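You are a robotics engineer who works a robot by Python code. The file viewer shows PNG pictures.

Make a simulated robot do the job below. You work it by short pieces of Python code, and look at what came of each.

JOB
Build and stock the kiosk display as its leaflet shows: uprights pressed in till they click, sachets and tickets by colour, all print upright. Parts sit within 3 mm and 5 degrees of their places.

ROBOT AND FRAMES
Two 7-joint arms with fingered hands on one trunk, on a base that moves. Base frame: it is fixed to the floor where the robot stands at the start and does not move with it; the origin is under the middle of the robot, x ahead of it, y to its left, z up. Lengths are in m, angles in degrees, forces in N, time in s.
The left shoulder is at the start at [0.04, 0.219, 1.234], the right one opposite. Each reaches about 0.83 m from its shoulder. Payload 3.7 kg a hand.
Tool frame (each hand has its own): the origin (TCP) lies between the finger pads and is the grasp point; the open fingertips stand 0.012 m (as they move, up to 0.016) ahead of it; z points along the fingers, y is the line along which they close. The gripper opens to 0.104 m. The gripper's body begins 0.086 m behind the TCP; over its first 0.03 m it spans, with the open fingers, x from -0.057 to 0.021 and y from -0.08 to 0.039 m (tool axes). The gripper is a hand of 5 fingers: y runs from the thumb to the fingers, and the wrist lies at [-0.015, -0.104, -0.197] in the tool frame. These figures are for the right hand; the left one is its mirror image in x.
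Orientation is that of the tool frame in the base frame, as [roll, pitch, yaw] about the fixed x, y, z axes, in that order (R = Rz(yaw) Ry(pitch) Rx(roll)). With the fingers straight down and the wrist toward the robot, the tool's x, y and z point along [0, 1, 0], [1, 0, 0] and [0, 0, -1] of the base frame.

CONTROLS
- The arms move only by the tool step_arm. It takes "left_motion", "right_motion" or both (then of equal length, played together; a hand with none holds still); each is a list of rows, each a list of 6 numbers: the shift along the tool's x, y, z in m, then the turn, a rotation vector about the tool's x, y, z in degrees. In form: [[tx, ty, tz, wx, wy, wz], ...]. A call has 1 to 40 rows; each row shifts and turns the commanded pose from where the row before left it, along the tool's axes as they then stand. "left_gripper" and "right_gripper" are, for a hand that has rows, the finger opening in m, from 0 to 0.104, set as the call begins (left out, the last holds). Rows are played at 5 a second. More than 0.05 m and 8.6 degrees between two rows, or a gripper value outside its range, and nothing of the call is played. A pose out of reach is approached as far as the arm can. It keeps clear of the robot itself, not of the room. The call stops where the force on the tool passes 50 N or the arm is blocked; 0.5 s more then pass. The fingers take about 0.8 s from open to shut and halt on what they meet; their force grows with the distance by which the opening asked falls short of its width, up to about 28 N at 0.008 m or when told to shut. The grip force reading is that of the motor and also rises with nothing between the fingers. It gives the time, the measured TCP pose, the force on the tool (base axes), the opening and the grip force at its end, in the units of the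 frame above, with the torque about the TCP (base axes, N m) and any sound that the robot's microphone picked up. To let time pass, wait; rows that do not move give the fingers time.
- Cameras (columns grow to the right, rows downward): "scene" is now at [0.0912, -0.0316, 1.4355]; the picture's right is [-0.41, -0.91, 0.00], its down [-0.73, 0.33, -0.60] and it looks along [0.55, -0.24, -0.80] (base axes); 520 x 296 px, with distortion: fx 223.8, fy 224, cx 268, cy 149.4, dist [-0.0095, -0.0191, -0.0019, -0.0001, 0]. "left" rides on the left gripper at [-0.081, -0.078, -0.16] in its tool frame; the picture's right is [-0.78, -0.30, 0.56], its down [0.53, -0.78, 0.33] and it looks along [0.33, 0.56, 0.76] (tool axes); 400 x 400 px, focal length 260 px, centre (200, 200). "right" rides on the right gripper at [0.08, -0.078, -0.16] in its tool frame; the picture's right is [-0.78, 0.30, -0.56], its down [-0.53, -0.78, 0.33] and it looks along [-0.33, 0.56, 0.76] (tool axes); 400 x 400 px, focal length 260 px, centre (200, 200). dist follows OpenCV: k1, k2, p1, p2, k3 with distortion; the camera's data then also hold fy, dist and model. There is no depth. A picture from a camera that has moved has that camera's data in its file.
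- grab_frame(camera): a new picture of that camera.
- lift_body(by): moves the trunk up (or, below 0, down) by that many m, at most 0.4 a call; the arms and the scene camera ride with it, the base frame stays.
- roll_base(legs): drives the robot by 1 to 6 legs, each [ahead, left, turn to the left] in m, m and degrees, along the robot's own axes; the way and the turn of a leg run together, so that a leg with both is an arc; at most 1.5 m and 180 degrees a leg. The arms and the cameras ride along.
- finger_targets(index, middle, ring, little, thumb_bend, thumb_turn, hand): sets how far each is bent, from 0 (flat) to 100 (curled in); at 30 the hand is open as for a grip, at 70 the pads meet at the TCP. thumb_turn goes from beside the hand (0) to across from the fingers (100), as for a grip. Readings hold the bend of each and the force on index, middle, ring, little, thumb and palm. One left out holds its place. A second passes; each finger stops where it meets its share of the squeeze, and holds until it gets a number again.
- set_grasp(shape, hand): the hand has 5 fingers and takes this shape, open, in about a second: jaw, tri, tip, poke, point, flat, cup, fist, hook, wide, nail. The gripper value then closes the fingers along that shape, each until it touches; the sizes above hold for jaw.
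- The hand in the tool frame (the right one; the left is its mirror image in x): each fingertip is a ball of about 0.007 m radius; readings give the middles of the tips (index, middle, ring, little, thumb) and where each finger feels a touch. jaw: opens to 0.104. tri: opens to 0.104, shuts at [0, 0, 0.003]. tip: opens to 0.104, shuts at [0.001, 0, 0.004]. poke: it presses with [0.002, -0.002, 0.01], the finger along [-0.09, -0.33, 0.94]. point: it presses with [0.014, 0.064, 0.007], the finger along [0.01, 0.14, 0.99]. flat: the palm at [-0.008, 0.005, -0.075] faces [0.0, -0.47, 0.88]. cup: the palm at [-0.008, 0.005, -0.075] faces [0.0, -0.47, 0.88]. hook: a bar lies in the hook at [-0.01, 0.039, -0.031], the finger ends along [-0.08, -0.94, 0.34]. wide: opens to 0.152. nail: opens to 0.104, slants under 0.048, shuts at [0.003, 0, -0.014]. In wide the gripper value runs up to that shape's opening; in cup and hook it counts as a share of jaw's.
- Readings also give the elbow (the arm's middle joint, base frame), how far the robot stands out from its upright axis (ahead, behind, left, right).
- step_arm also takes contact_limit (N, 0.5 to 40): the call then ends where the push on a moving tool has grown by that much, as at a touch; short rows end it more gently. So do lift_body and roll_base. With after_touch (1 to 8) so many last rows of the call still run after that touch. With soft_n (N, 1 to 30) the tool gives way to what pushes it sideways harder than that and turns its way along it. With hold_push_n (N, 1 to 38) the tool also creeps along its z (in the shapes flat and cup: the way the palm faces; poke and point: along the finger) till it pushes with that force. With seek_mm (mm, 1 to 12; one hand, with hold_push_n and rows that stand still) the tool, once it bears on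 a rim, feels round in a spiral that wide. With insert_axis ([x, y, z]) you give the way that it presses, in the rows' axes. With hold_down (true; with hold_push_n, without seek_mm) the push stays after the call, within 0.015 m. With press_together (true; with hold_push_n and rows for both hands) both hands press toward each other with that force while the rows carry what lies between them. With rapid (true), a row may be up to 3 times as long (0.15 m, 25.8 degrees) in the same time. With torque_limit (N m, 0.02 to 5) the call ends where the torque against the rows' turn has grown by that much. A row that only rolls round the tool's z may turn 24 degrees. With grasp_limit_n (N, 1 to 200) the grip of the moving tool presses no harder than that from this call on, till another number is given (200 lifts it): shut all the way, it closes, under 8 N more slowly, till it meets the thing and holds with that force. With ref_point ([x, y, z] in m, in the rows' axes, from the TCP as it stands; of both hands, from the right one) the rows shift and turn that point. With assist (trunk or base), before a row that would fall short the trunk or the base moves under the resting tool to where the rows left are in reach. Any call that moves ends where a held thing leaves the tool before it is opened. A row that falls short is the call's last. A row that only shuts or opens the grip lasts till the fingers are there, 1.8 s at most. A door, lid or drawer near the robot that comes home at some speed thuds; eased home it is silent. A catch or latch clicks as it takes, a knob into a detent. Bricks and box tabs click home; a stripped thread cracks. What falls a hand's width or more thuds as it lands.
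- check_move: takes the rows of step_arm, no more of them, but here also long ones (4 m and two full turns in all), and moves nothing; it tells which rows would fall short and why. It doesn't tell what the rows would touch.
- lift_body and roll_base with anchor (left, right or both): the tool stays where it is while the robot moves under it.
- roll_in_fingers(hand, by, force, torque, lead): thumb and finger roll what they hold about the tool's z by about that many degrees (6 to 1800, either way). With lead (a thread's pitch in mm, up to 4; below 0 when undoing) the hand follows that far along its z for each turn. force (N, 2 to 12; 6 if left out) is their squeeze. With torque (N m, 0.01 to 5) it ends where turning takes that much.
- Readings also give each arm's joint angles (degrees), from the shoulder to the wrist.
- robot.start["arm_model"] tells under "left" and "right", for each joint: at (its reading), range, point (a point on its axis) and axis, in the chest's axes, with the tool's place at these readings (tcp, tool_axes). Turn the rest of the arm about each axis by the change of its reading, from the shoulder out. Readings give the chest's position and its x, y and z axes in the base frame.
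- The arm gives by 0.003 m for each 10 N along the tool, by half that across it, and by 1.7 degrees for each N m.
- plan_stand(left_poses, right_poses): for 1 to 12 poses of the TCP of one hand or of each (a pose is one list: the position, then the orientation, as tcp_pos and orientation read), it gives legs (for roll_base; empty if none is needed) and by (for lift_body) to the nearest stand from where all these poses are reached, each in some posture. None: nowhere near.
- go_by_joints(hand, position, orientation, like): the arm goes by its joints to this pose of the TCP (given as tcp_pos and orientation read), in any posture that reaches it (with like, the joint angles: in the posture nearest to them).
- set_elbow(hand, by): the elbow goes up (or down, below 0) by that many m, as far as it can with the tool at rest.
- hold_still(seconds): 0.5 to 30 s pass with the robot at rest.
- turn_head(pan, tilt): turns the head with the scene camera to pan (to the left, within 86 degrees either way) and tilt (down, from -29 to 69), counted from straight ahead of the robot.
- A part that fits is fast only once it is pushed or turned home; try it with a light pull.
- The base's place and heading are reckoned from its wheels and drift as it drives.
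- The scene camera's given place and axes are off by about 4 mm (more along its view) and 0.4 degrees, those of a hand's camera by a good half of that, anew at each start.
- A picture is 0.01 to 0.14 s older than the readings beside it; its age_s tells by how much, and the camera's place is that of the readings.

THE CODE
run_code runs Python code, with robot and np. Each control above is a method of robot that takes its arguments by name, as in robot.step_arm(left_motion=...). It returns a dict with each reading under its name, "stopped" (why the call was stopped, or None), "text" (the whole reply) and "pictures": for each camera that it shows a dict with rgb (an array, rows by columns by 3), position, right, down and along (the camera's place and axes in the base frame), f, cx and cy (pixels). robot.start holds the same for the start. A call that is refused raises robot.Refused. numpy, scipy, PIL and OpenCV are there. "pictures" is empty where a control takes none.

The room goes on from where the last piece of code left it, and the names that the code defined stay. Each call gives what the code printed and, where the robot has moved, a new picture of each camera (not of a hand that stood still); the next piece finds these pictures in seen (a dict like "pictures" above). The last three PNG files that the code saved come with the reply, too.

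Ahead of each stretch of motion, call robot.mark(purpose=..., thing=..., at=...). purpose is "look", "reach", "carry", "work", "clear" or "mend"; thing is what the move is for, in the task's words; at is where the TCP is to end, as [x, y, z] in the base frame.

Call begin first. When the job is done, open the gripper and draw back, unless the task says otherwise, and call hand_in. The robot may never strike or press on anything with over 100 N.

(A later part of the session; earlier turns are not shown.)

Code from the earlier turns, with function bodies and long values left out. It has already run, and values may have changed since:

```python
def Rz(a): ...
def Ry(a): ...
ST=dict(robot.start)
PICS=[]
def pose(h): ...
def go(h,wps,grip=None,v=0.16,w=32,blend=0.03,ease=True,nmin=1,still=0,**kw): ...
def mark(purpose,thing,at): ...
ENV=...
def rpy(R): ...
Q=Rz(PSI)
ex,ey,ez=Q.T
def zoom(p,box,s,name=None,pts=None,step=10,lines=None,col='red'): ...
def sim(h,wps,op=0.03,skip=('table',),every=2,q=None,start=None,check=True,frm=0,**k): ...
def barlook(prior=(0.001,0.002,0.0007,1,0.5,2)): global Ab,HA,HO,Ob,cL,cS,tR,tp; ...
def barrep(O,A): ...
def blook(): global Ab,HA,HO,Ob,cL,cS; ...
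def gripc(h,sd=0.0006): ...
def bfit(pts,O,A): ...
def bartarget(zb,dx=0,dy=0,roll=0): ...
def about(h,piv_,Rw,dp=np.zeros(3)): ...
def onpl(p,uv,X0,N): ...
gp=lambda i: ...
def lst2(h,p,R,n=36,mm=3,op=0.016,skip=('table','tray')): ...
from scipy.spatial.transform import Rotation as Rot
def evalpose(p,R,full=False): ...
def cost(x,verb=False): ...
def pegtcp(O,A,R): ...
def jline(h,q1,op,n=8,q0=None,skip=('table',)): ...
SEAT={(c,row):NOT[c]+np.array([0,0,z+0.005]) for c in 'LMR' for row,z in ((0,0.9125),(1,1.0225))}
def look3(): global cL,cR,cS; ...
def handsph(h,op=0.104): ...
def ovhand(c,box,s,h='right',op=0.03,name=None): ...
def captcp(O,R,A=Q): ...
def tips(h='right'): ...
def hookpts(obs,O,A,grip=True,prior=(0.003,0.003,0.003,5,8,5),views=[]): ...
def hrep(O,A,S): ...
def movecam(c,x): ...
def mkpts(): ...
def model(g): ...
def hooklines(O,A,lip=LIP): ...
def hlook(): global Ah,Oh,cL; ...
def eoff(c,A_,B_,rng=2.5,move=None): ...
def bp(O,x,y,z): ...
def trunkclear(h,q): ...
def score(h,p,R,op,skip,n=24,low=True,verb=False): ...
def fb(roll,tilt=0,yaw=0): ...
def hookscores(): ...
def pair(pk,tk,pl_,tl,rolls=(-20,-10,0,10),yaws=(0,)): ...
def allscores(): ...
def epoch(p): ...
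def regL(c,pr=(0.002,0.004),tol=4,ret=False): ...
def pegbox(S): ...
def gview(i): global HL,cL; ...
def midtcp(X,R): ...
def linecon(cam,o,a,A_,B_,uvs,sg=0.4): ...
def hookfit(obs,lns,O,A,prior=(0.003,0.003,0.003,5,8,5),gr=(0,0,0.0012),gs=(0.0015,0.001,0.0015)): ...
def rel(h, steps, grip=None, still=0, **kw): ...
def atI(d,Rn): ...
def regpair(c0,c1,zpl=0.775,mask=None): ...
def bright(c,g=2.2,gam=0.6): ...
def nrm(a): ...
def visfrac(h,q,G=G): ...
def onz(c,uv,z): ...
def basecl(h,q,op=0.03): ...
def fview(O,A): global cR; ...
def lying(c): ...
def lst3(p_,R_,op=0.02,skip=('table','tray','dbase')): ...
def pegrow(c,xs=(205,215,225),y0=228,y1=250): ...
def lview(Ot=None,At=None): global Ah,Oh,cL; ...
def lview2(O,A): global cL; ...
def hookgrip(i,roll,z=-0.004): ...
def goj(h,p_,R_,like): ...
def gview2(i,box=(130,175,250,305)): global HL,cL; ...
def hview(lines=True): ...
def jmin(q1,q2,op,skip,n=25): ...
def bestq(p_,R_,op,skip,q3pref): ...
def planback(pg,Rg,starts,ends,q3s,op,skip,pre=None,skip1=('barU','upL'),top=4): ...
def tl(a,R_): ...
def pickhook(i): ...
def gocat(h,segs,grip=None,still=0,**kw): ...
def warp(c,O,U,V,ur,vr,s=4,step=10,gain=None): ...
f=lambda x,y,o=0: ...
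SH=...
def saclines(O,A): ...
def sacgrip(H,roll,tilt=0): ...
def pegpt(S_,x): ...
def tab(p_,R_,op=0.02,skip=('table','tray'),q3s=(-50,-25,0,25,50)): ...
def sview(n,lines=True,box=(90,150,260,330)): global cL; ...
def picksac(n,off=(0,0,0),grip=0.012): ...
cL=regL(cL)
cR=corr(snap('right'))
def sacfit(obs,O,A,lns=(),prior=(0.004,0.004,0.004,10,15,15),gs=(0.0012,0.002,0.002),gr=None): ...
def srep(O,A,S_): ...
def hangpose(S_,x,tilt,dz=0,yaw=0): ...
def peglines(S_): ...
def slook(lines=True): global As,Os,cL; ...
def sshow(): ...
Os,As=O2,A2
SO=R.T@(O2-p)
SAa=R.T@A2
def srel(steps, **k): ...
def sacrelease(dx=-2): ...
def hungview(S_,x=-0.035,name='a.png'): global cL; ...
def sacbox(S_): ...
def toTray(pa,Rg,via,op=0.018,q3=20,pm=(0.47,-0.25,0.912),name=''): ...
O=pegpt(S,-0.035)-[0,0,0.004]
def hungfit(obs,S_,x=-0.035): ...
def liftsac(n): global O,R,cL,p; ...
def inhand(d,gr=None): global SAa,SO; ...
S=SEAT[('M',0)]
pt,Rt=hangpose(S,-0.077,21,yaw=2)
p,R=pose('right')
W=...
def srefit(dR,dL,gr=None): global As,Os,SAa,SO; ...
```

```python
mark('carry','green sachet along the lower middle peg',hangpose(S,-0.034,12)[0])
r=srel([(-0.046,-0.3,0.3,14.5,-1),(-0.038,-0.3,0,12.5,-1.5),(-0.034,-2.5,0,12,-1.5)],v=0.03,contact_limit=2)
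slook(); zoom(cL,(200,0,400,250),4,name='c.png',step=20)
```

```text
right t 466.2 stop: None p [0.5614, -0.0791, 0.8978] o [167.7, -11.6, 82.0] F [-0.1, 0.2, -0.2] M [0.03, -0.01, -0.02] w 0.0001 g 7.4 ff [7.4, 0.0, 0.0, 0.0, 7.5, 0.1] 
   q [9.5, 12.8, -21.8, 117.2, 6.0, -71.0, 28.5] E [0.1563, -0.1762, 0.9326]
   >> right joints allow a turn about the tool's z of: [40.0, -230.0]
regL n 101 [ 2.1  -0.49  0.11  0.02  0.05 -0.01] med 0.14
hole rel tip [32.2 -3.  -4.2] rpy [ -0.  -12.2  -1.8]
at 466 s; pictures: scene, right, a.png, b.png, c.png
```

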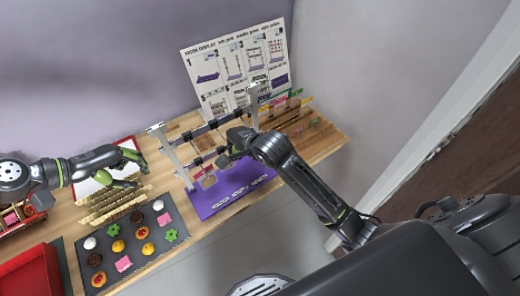

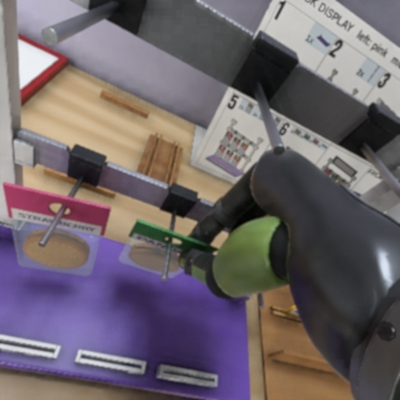

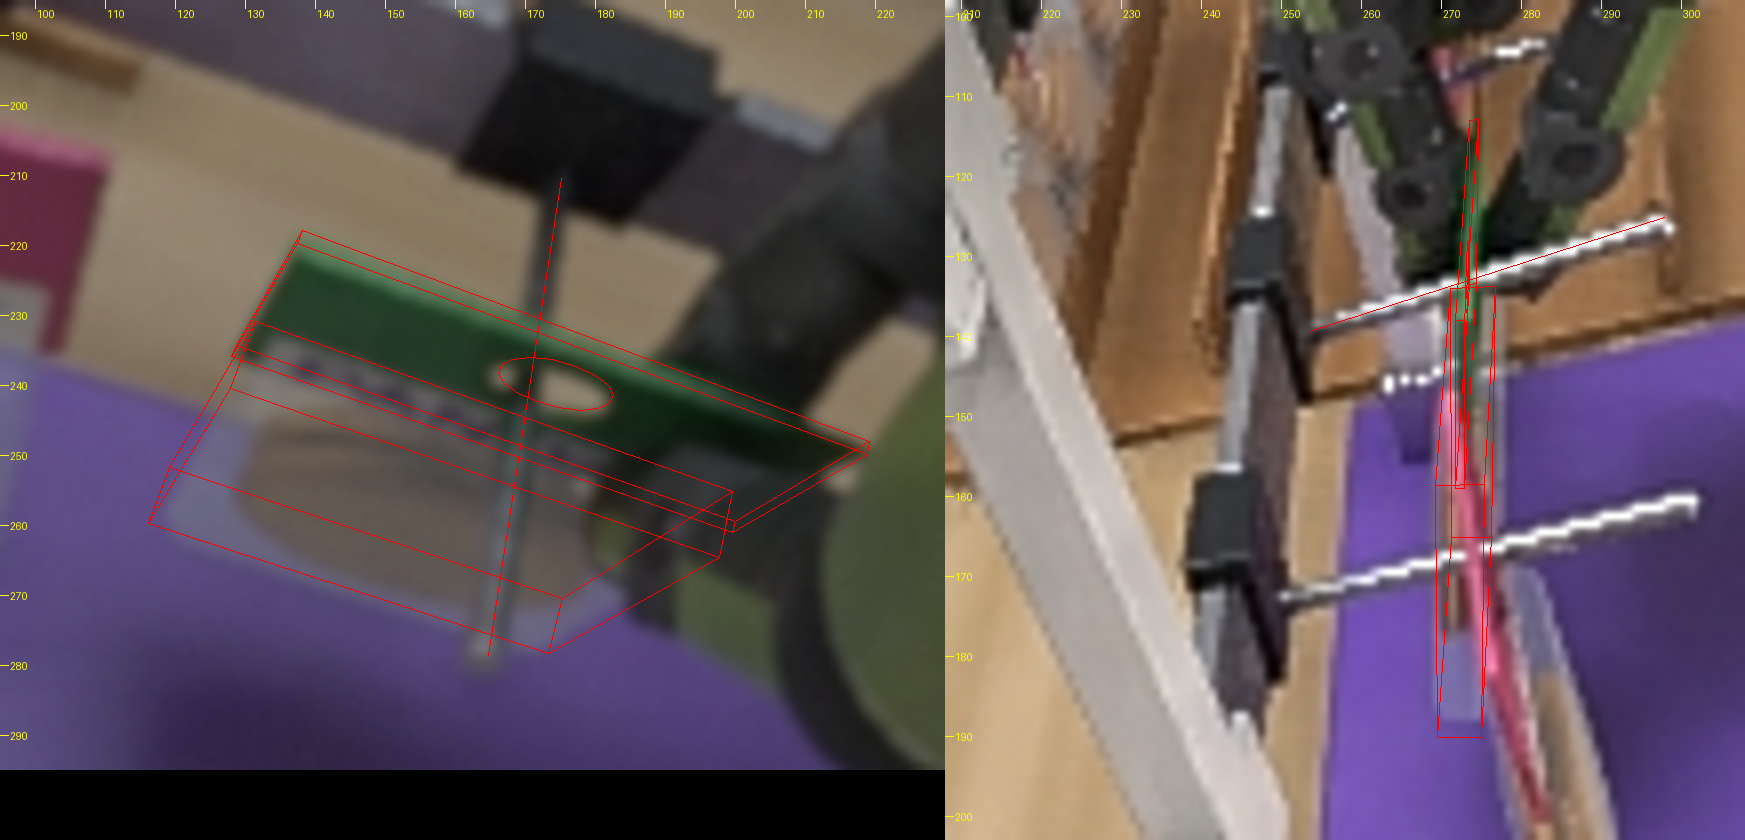

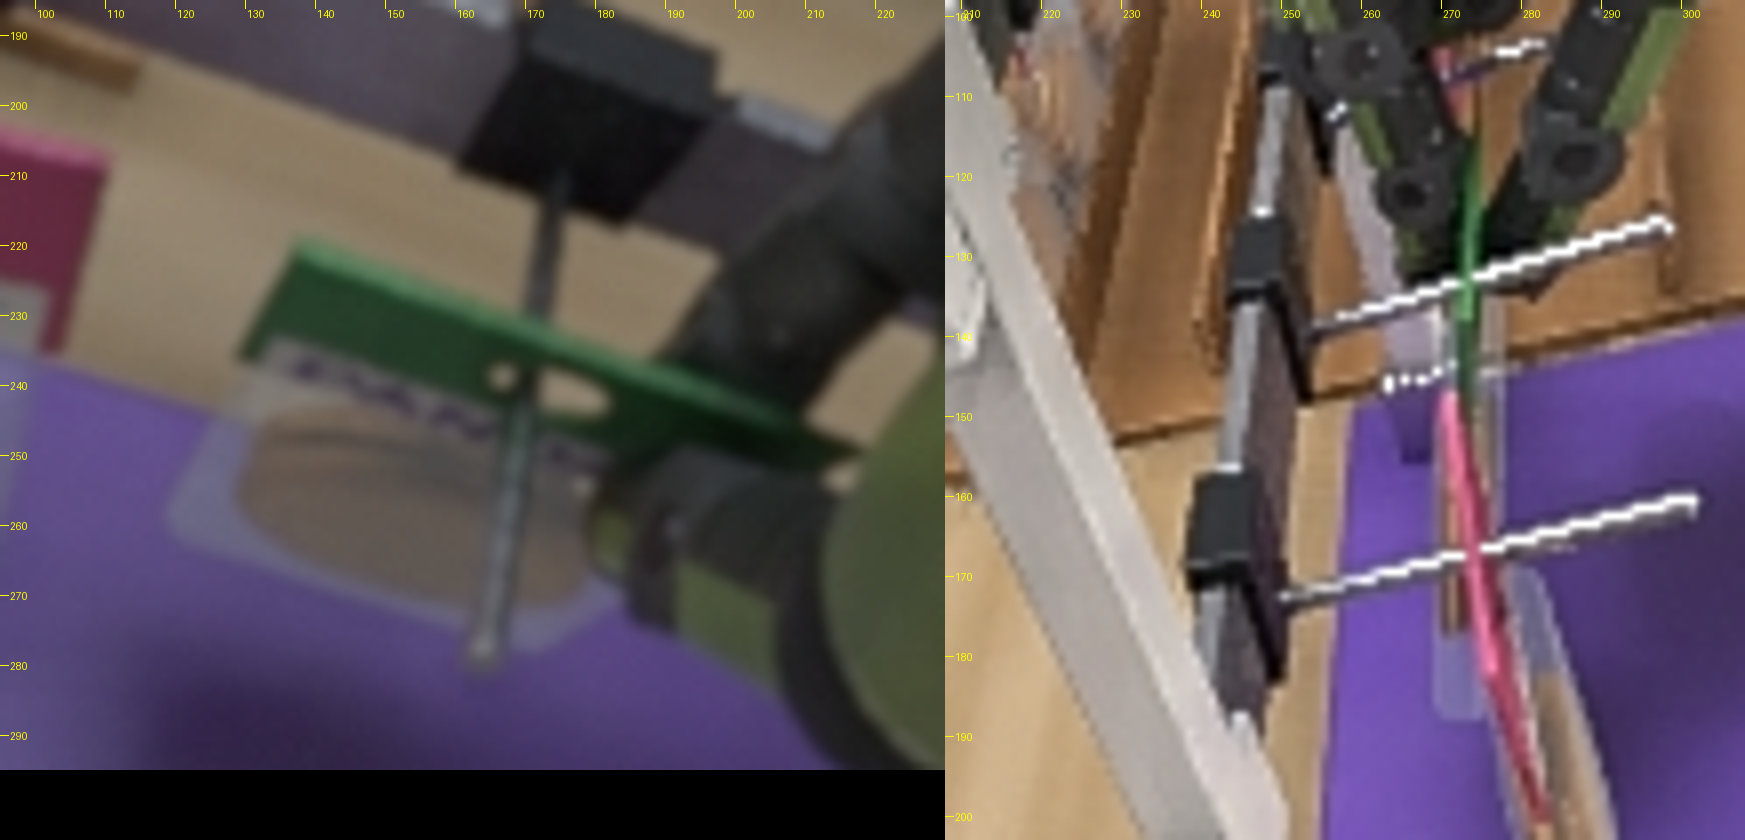

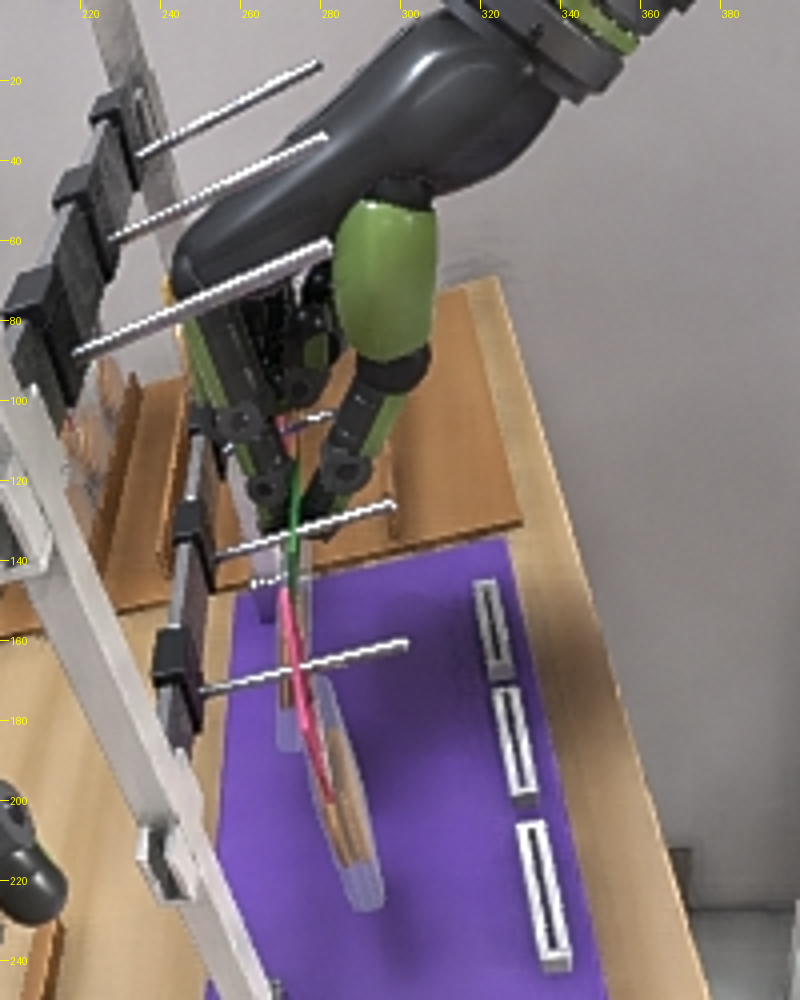

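```python
p,R=pose('right'); mark('carry','green sachet onto the lower middle peg',p+Q@np.array([0,0.002,-0.0012]))
r=rel('right',[[0,2.0,-1.2]],v=0.01)
slook()
```

```text
right t 467.2 stop: None p [0.5607, -0.0773, 0.8972] o [167.6, -11.6, 82.0] F [0.4, -1.2, -0.2] M [0.02, 0.01, 0.02] w 0.0001 g 7.4 ff [7.4, 0.0, 0.0, 0.0, 7.2, 0.0] 
   q [9.4, 12.5, -22.1, 117.1, 5.4, -70.9, 28.6] E [0.1568, -0.1741, 0.9302]
   >> right joints allow a turn about the tool's z of: [40.0, -230.0]
regL n 103 [ 2.11 -0.53  0.14  0.04  0.05 -0.01] med 0.13
hole rel tip [31.4 -1.2 -4.8] rpy [ -0.  -12.3  -1.8]
at 467 s; pictures: scene, a.png, b.png
```

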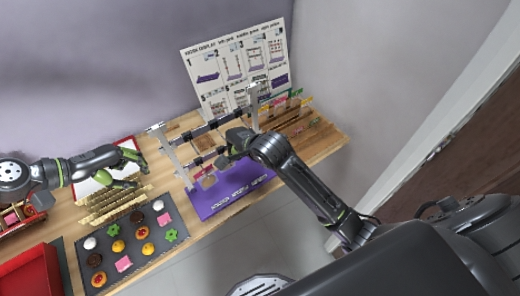

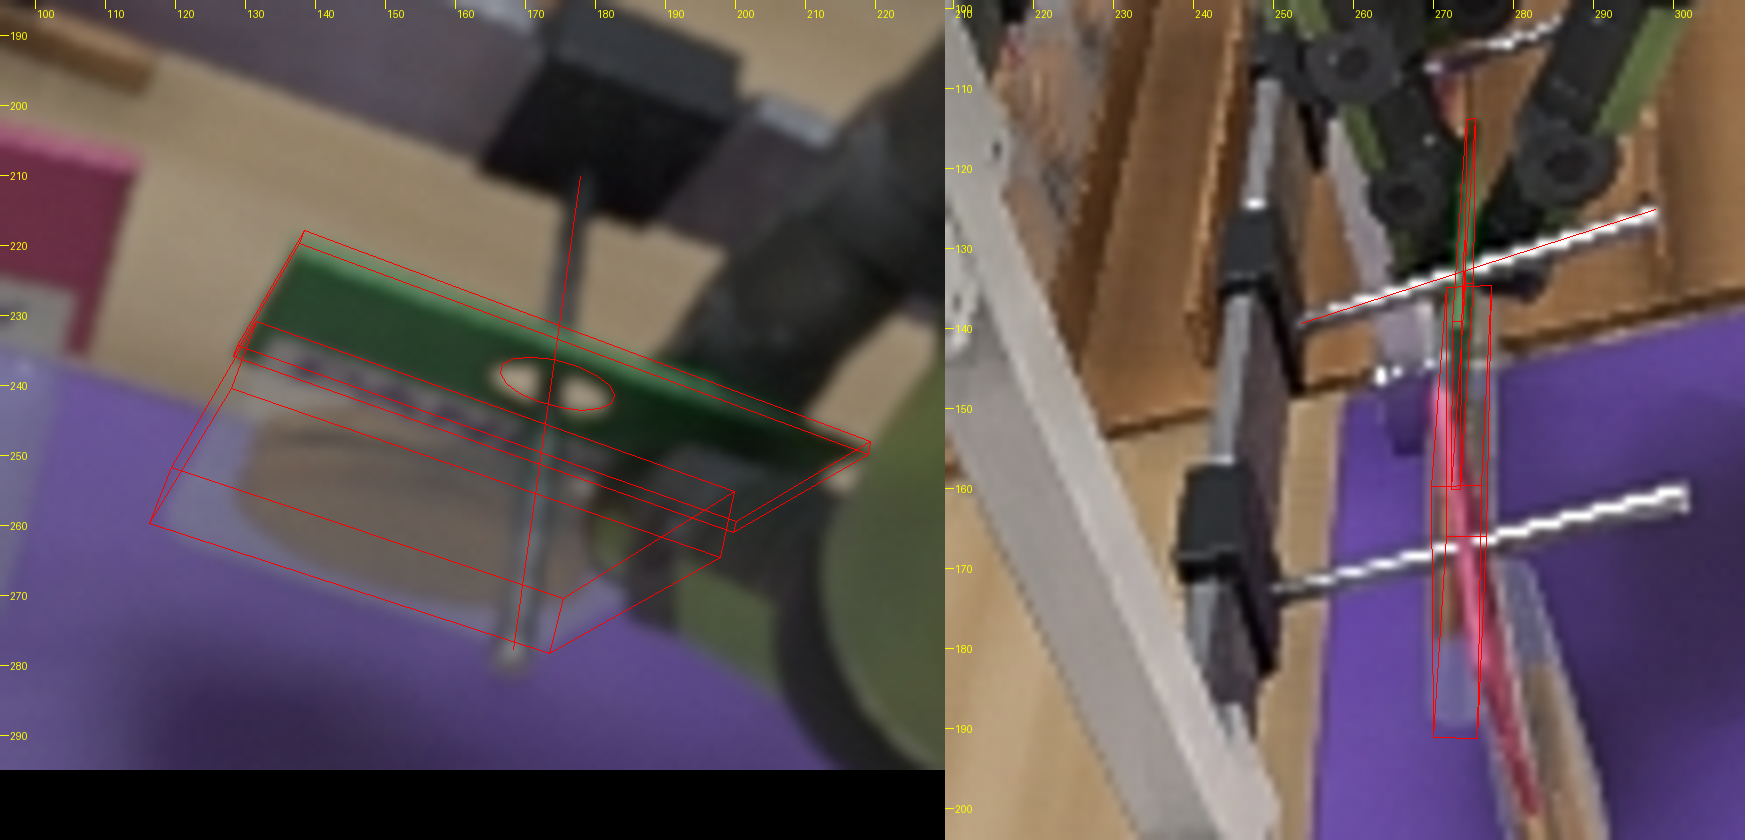

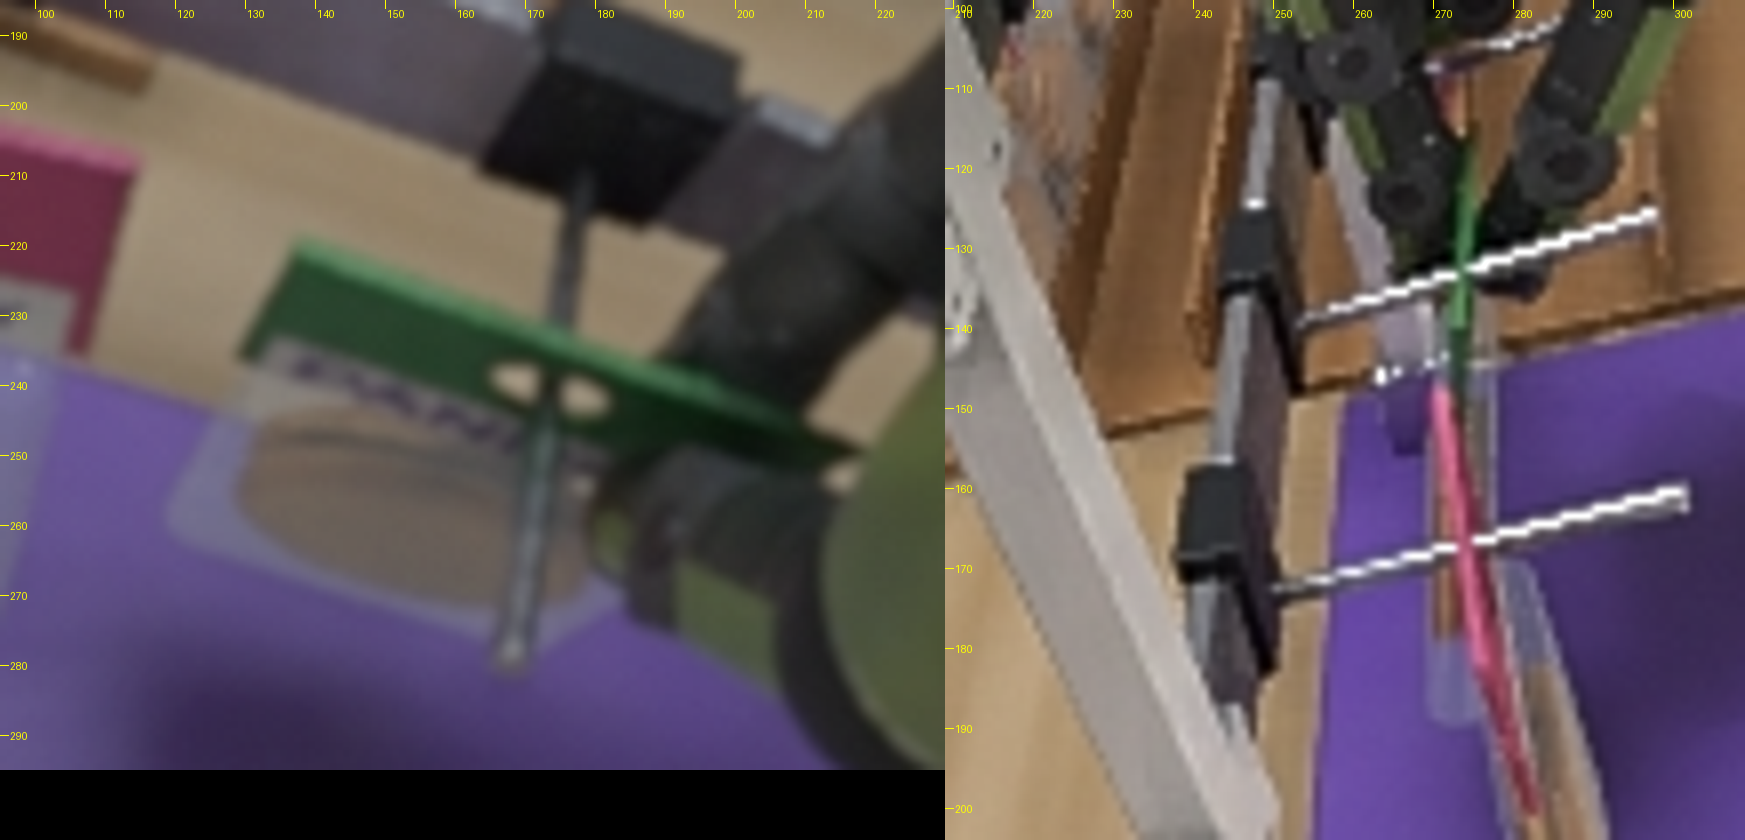

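```python
def sacrelease(end,dx=-2,grip=0.018,lat=-24):
    p,R=pose('right'); m=lambda *v: p+Q@np.array(v)/1e3
    return gocat('right',[([(m(dx,0,0),R)],dict(v=0.01)),([(m(dx-2,lat,0),tl(1,R)),(m(-45,lat-3,2),tl(5,R)),end],dict(v=0.08,blend=0.005))],grip=grip)
end=(np.array([0.465,-0.12,0.905]),tl(18,fb(3)))
mark('clear','green sachet',end[0])
r=sacrelease(end)
ENV['sacM0']=sacbox(S)
hungview(S)
pg,Rg=sacgrip(SH['y1'],-18); pa=pg+[0,0,0.05]; q1=np.array(ST['right_joint angles'])
for q3 in (5,20,35):
    q2=bestq(pa,Rg,0.018,(),q3); print(q3,q2.round(),jmin(q1,q2,0.018,('table',)))
```

```text
right t 469.9 stop: None p [0.4668, -0.1199, 0.9045] o [162.1, -3.2, 88.8] F [0.3, 0.4, -0.7] M [-0.03, -0.01, -0.02] w 0.0173 g 0.2 ff [0.0, 0.0, 0.0, 0.0, 0.0, 0.1] 
   q [-8.7, 27.0, -16.6, 135.0, 7.5, -63.2, 23.7] E [0.0452, -0.2279, 0.9506]
   >> right joints allow a turn about the tool's z of: [50.0, -290.0]
regL n 100 [ 1.81 -0.47  0.24  0.02  0.02  0.01] med 0.11
5 [ 46.  23.   6.  53.  17. -61. -36.] ((0.012, 'sachF:0', np.float64(0.62)), 0.112)
20 [ 47.  17.  19.  53.   8. -63. -44.] ((0.018, 'pegR0:0', np.float64(0.04)), 0.112)
35 [ 51.  10.  36.  53.  -5. -63. -54.] ((0.018, 'pegR0:0', np.float64(0.04)), 0.112)
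at 471 s; pictures: scene, right, a.png
```

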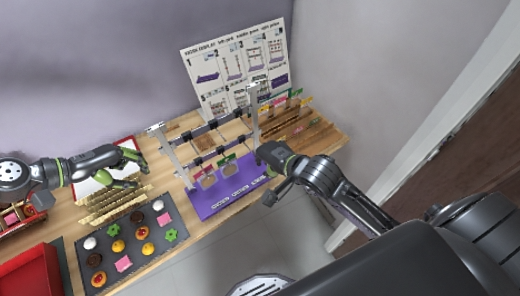

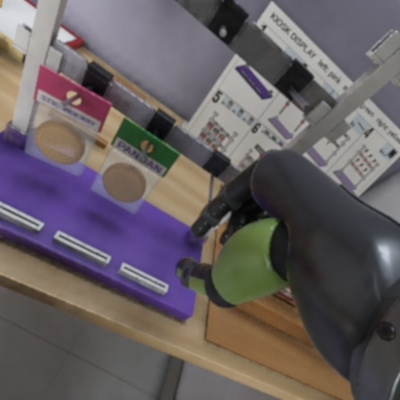

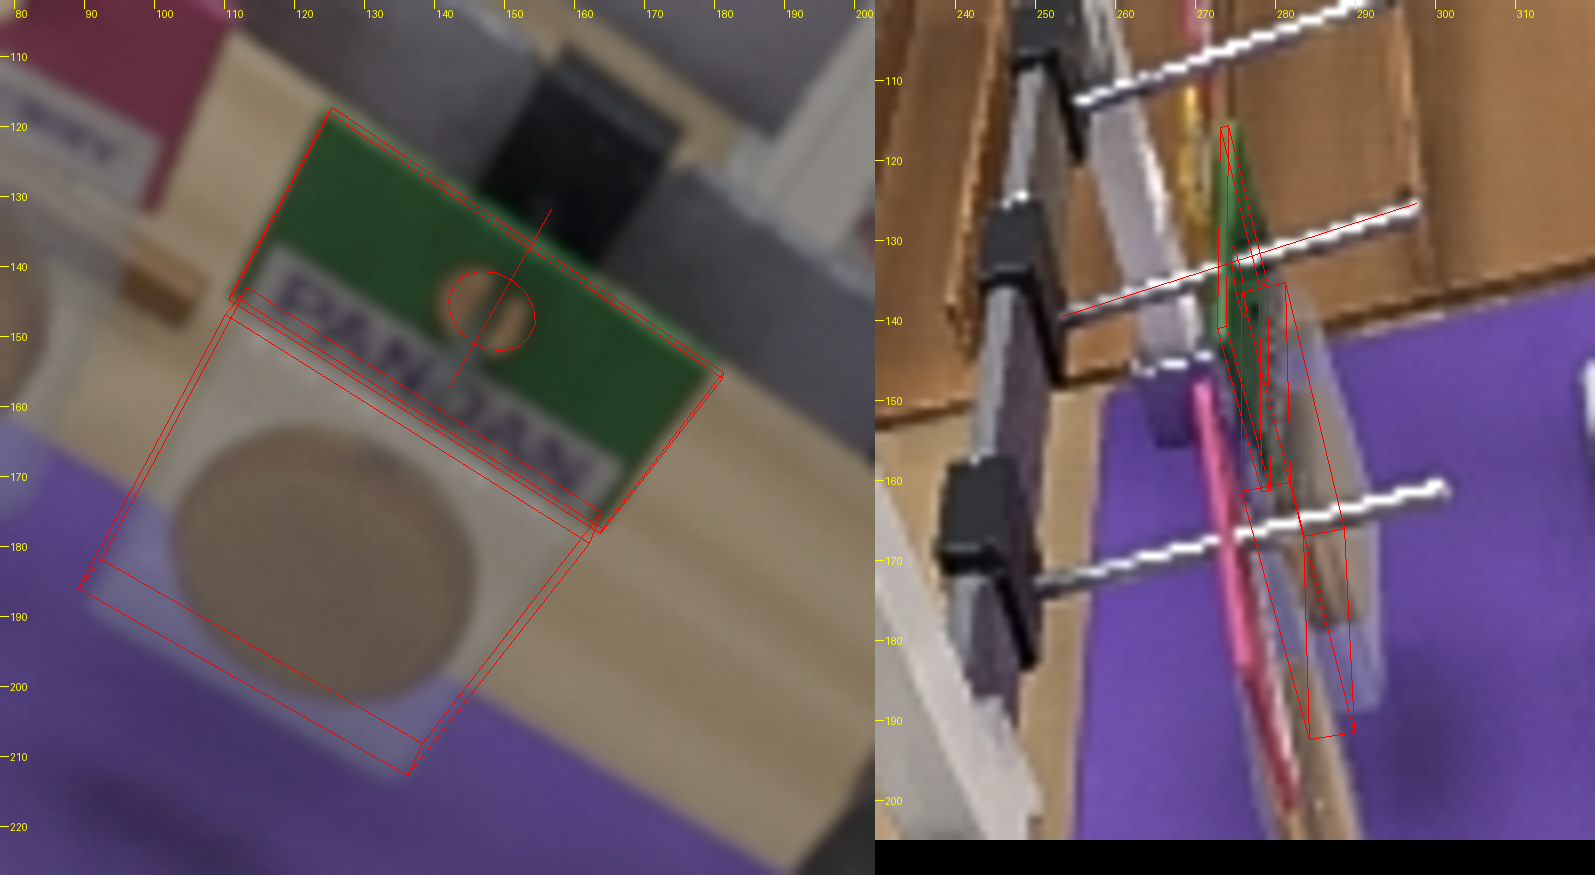

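```python
ENV['sachF']=(np.array([0.628,-0.493,0.76]),np.array([0.645,-0.43,0.861]))
q2=bestq(pa,Rg,0.018,(),22); print(q2.round(),jmin(q1,q2,0.018,('table',)),jmin(q1,q2,0.018,('table','pegR0','sachF')))
mark('reach','front yellow sachet',pa)
r=goj('right',pa,Rg,q2)
sview('y1')
```

```text
[ 48.  15.  23.  53.   4. -63. -46.] ((0.018, 'pegR0:0', np.float64(0.04)), 0.112) ((0.022, 'tray:0', np.float64(1.0)), 0.112)
right t 473.7 stop: None p [0.636, -0.4791, 0.8933] o [180.0, 18.0, 87.5] F [0.0, 0.2, 0.3] M [0.01, 0.0, 0.03] w 0.0173 g 0.1 ff [0.1, 0.1, 0.1, 0.0, 0.0, 0.0] 
   q [46.7, 15.7, 21.5, 54.9, 5.7, -64.1, -45.1] E [0.3075, -0.2423, 1.0386]
regL n 101 [ 0.52 -0.38 -0.28  0.   -0.04  0.02] med 0.11
[[ 16.2 -19.9  42.7]
 [-16.7 -18.6  43.1]] [0.1, 0.1, 0.1, 0.0, 0.0, 0.0]
at 474 s; pictures: scene, right, a.png
```

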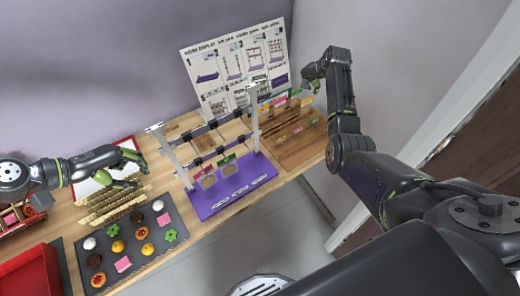

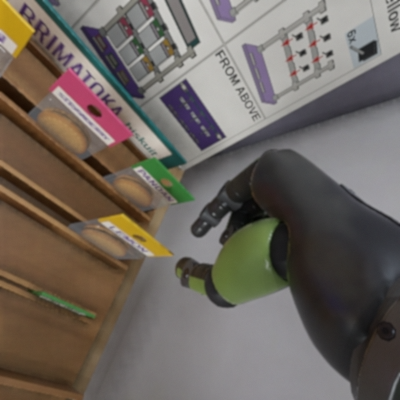

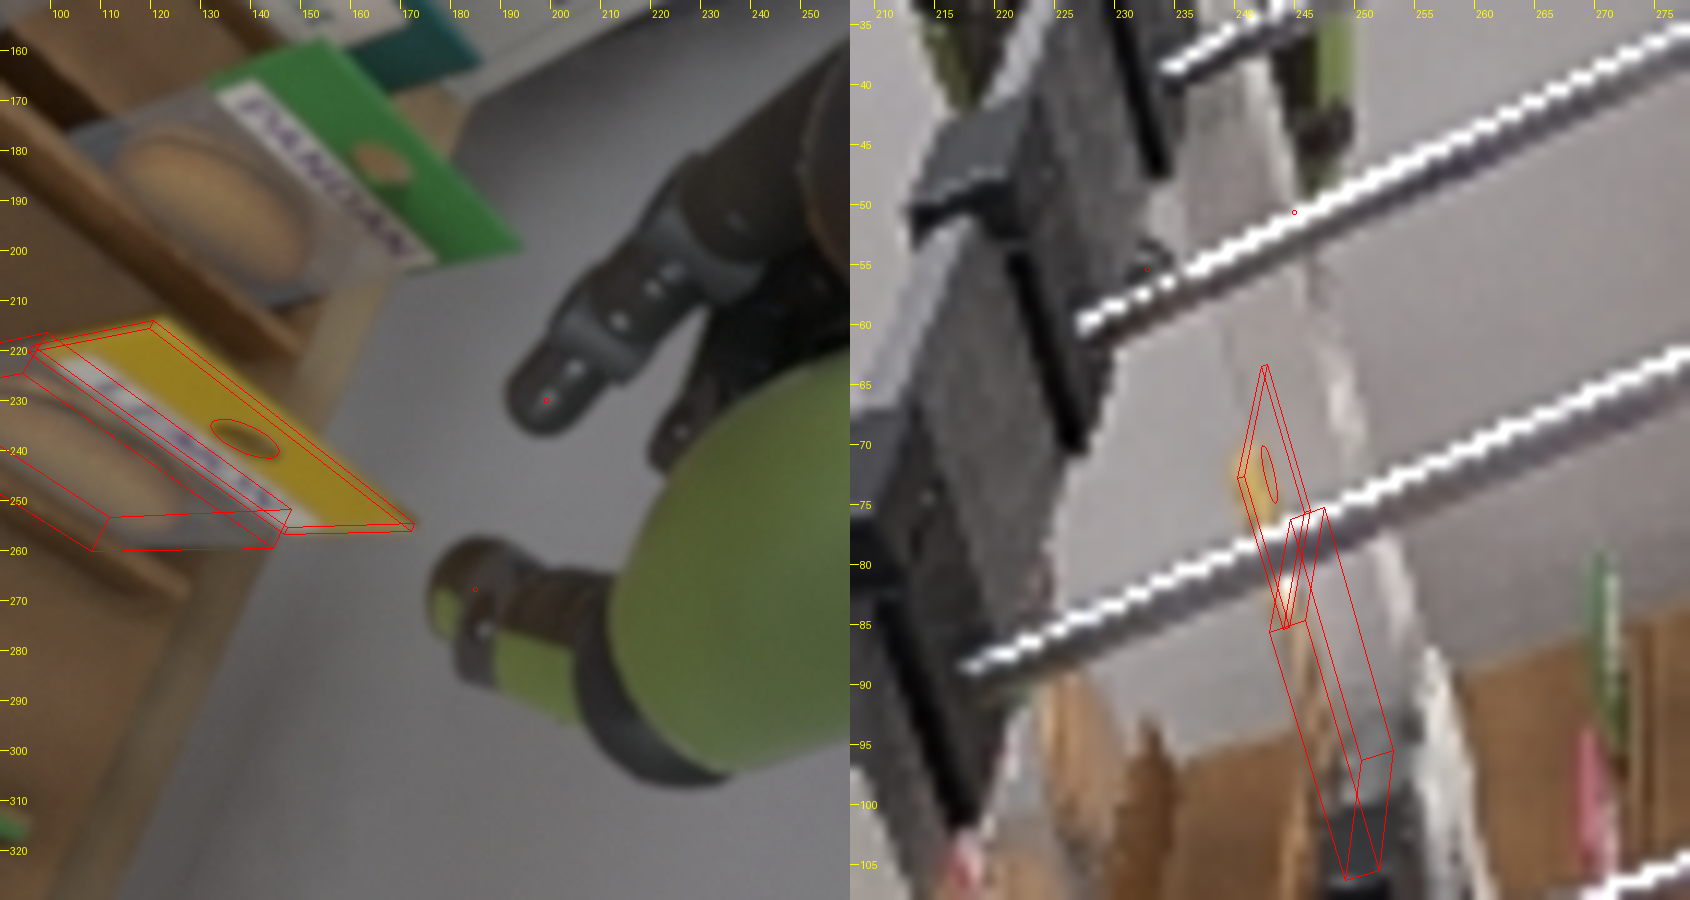

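```python
mark('reach','front yellow sachet',pg)
picksac('y1',off=(0.5,-1,-2))
liftsac('y1')
```

```text
[ -0.2608 -19.2492  42.8973] [  0.7608   0.2492 -51.8973]
right t 476.2 stop: None p [0.6373, -0.477, 0.8421] o [179.9, 17.9, 87.5] F [0.5, 0.5, 0.2] M [-0.02, 0.0, -0.03] w 0.0128 g 0.0 ff [0.1, 0.0, 0.1, 0.1, 0.1, 0.0] 
   q [45.5, 15.6, 21.4, 46.9, 6.8, -55.0, -46.2] E [0.3063, -0.2397, 1.035]
   >> right joints allow a turn about the tool's z of: [80.0, -20.0]
[  0.7148 -16.7643  -8.0972] [0.1, 0.0, 0.1, 0.1, 0.1, 0.0]
right t 477.7 stop: None p [0.6377, -0.4771, 0.8413] o [-179.9, 18.0, 87.6] F [-0.3, -0.7, 0.0] M [0.05, -0.02, -0.04] w 0.0 g 7.4 ff [6.5, 0.0, 0.0, 0.0, 6.2, 0.1] 
   q [45.5, 15.7, 21.4, 46.7, 6.8, -54.9, -46.2] E [0.3063, -0.2397, 1.035]
   >> right joints allow a turn about the tool's z of: [80.0, -20.0]
[[0.003, 0.0002, 0.0043], None, None, None, [-0.0001, -0.0024, 0.0031]]
regL n 94 [ 0.54 -0.27 -0.3   0.   -0.04  0.02] med 0.20
[[  6.8 -15.4 -10.9]
 [ -4.6 -17.   -7.5]] [6.5, 0.0, 0.0, 0.0, 6.2, 0.1]
right t 479.5 stop: None p [0.639, -0.478, 0.8913] o [-179.9, 18.0, 87.6] F [0.3, 0.0, -0.1] M [0.0, -0.02, -0.03] w 0.0 g 7.5 ff [6.3, 0.0, 0.1, 0.1, 6.2, 0.1] 
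   q [46.8, 15.9, 20.5, 54.1, 6.0, -63.3, -44.4] E [0.3079, -0.2426, 1.0387]
   >> right joints allow a turn about the tool's z of: [90.0, -30.0]
[[0.0009, -0.0006, 0.0038], None, None, None, [0.0011, -0.0015, 0.0023]] [0.0022, 0.005, 0.0045] [-0.0004, -0.0064, 0.0018]
regL n 103 [ 0.56 -0.37 -0.31 -0.   -0.04  0.03] med 0.10
at 479 s; pictures: scene, right, a.png, b.png
```

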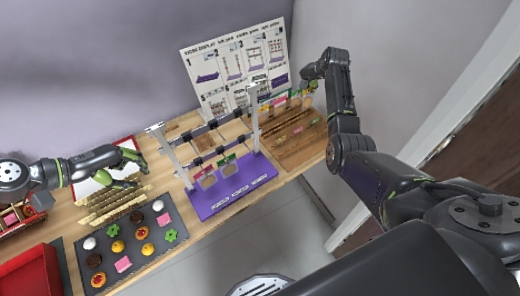

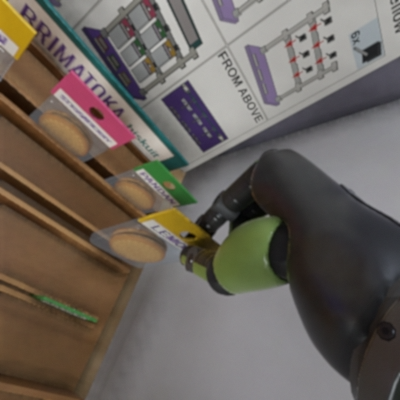

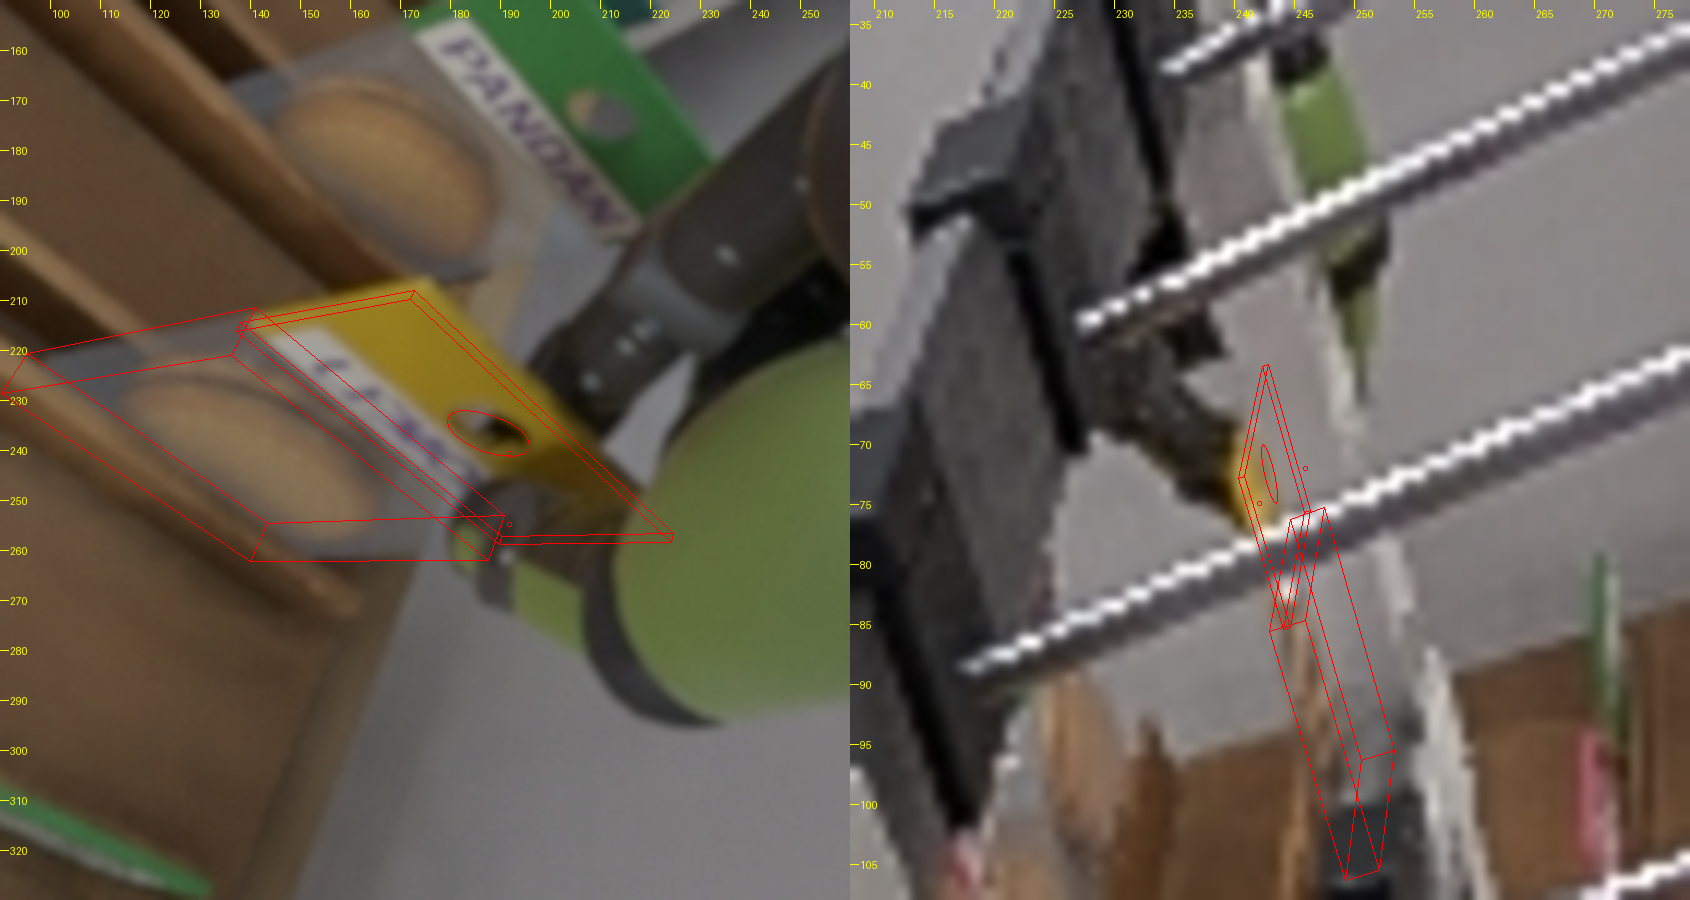

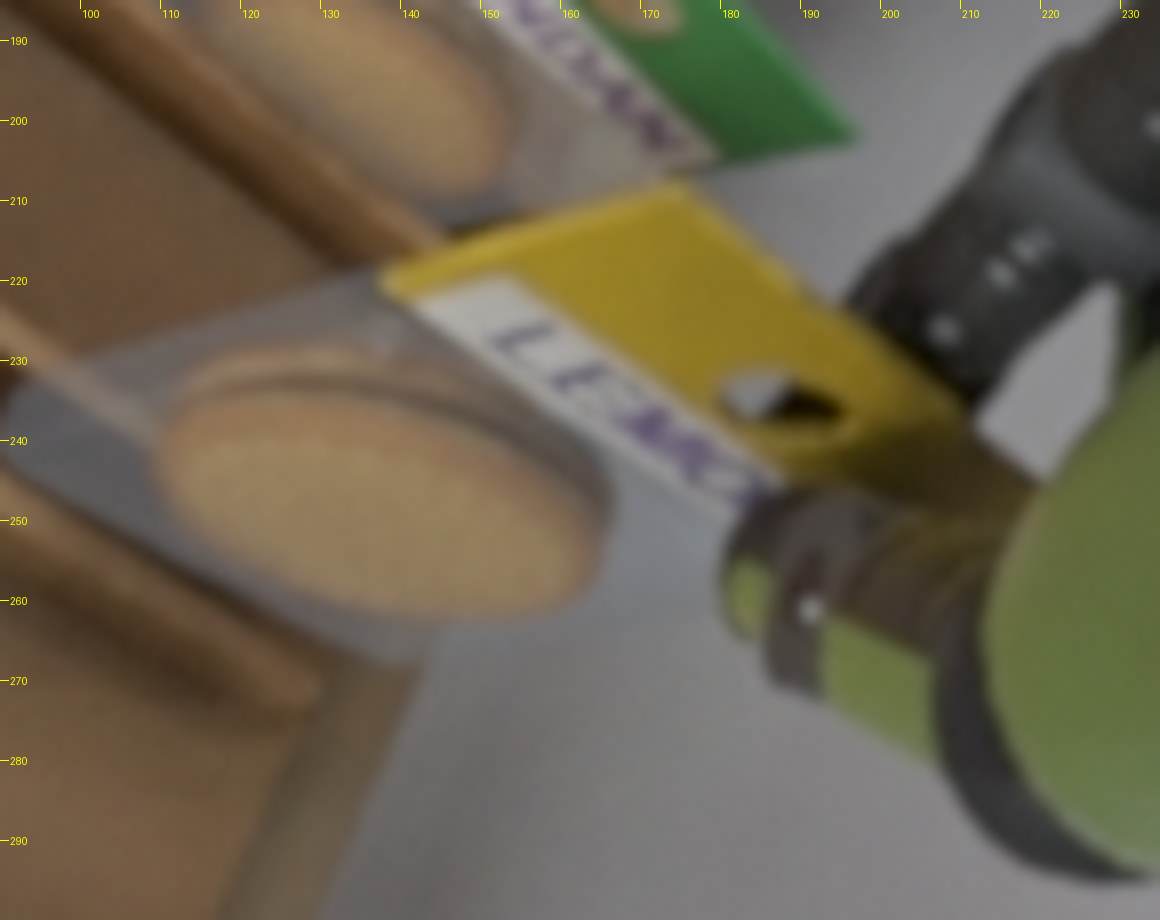

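```python
GY=np.array([0,-0.0165,-0.009])
inhand({'TL':(175,207),'BL':(137.3,220.5),'H':(187.7,235),'pL':(88,241),'pR':(137.5,268.5),'lTL':(153,219),'lBL':(142,222.5)},gr=GY)
S=SEAT[('R',0)]; ENV.pop('sachF')
pt,Rt=hangpose(S,-0.077,20,yaw=1); print(pt,rpy(Rt))
p,R=pose('right')
W=[(np.array([0.56,-0.45,0.902]),tl(6,R)),(np.array([0.495,-0.33,0.905]),tl(16,R)),(np.array([0.485,-0.22,0.903]),tl(-3,Rt)),(pt-0.022*ex+[0,-0.008,0.002],Rt),(pt,Rt)]
q_,_=sim('right',W,op=0.002,skip=('table','tray'),v=0.13,every=2)
for t in (14,17,20): 
    pf,Rf=hangpose(S,-0.034,t,dz=-0.003); print(t,rpy(Rf)); tab(pf,Rf,0.002,skip=('table','pegR0'),q3s=(-20,))
    for dy in (0,-0.024): print('   ',np.round(Rf.T@(pegpt(SEAT[('R',1)],-0.0645)-[0,0,0.002]-pf-dy*ey)*1e3))
pf,Rf=PICS[-1]['tcp']; pf=np.array([0.5607,-0.0029,0.8953]); Rf=Rot.from_euler('xyz',[158.7,-2.8,84.6],degrees=True).as_matrix()
for dy in (0,-0.024): print('pink ref',[np.round(Rf.T@(pegpt(SEAT[(c_,1)],-0.0645)-[0,0,0.002]-pf-dy*ey)*1e3) for c_ in 'LM'])
```

```text
fit mm [ 2.4 -0.5 -0.8] deg [ 0.85  4.49 -3.48] sd [0.8 1.  1.4] [0.8  0.7  1.08] rms 0.96 n 23
[-0.5  0.8 -0.2  0.1  2.5  0.8 -1.8 -0.   1.1  0.5  0.9 -1.3 -1.9 -0.7 -1.2  0.3  0.3]
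[ 2.412  -0.2061 -0.9547] [0.5323 7.5093 4.5295]
[ 0.5132 -0.1441  0.8998] [151.6973040082633, 14.248079374864936, 75.96632325907318]
19 rows: every row is in reach
   [ 0.639 -0.478  0.891] [ 47  16  20  53   6 -63 -45] e0.000 E [ 0.31 -0.24  1.04] (0.041, 'sachB:0')
   [ 0.62  -0.471  0.894] [ 42  15  22  63   8 -66 -45] e0.000 E [ 0.29 -0.24  1.02] (0.059, 'sachB:0')
   [ 0.574 -0.454  0.9  ] [ 31  13  26  81  12 -72 -45] e0.000 E [ 0.25 -0.22  0.98] (0.07, 'post:27')
   [ 0.542 -0.417  0.903] [ 22   8  28  96  14 -74 -44] e0.000 E [ 0.22 -0.18  0.95] (0.068, 'post:28')
   [ 0.518 -0.372  0.904] [ 14   3  28 109  14 -73 -43] e0.000 E [ 0.19 -0.14  0.93] (0.068, 'post:21')
   [ 0.497 -0.326  0.905] [  6  -4  27 119  13 -70 -42] e0.000 E [ 0.16 -0.1   0.92] (0.086, 'post:21')
   [ 0.49  -0.275  0.904] [  0 -13  23 125   9 -64 -41] e0.000 E [ 0.13 -0.04  0.92] (0.082, 'upR:2')
   [ 0.486 -0.224  0.903] [ -8 -22  17 129   3 -55 -41] e0.000 E [0.11 0.02 0.94] (0.062, 'pegR1:15')
   [ 0.489 -0.173  0.902] [-15 -22   5 130  -7 -46 -30] e0.000 E [0.07 0.03 0.94] (0.036, 'pegR1:15')
   [ 0.508 -0.146  0.9  ] [-15 -22  -1 127 -16 -43 -23] e0.000 E [0.07 0.03 0.95] (0.006, 'pegR0:0')
   [ 0.513 -0.144  0.9  ] [-14 -22  -1 126 -17 -43 -22] e0.000 E [0.08 0.03 0.94] (0.003, 'pegR0:0')
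14 [157.76854567542674, 15.502258071997987, 76.5263527370018]
     [  3   8 -22 117 -24 -66  18] 26 (0.005, 'pegR1:17') 0.07
    [ -23.   14. -121.]
    [   0.   12. -129.]
17 [154.7240913675509, 14.89514214321136, 75.72801028264645]
     [  2   9 -22 117 -26 -62  20] 26 (0.006, 'pegR1:17') 0.06
    [ -22.   20. -120.]
    [   1.   18. -128.]
20 [151.6973040082633, 14.248079374864924, 74.96632325907318]
     [  0   9 -22 117 -29 -58  23] 26 (0.007, 'pegR1:17') 0.06
    [ -21.   26. -119.]
    [   2.   24. -127.]
pink ref [array([  21.,   13., -119.]), array([ -51.,   18., -121.])]
pink ref [array([  45.,   11., -118.]), array([ -27.,   16., -120.])]
at 479 s; pictures: scene
```

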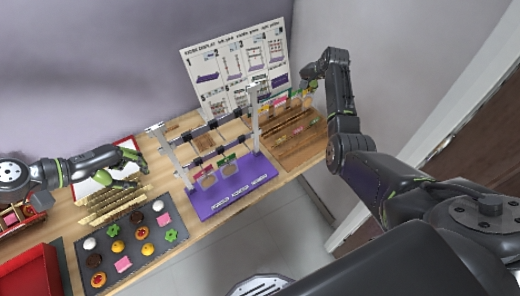

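```python
pt,Rt=hangpose(S,-0.077,18,yaw=1)
W=[(np.array([0.56,-0.45,0.902]),tl(6,R)),(np.array([0.495,-0.33,0.905]),tl(16,R)),(np.array([0.485,-0.22,0.903]),tl(-3,Rt)),(pt-0.022*ex+[0,-0.008,0.002],Rt),(pt,Rt)]
mark('carry','yellow sachet to the lower right peg',pt)
r=go('right',W,v=0.13)
slook(); zoom(cL,(200,0,400,250),4,name='c.png',step=20)
```

```text
right t 484.2 stop: None p [0.5106, -0.1444, 0.8993] o [153.6, 14.9, 76.8] F [-0.5, 0.8, 0.2] M [0.01, 0.01, 0.0] w 0.0 g 7.4 ff [6.7, 0.0, 0.0, 0.0, 6.8, 0.1] 
   q [-6.3, 12.5, -23.0, 126.3, -27.5, -61.6, 21.0] E [0.0737, -0.1529, 0.9241]
   >> right joints allow a turn about the tool's z of: [30.0, -290.0]
regL n 103 [ 0.64 -0.73 -0.24 -0.05 -0.    0.06] med 0.14
hole rel tip [-15.   -0.4   0.7] rpy [ -0.2 -18.1   1.4]
at 484 s; pictures: scene, right, a.png, b.png, c.png
```

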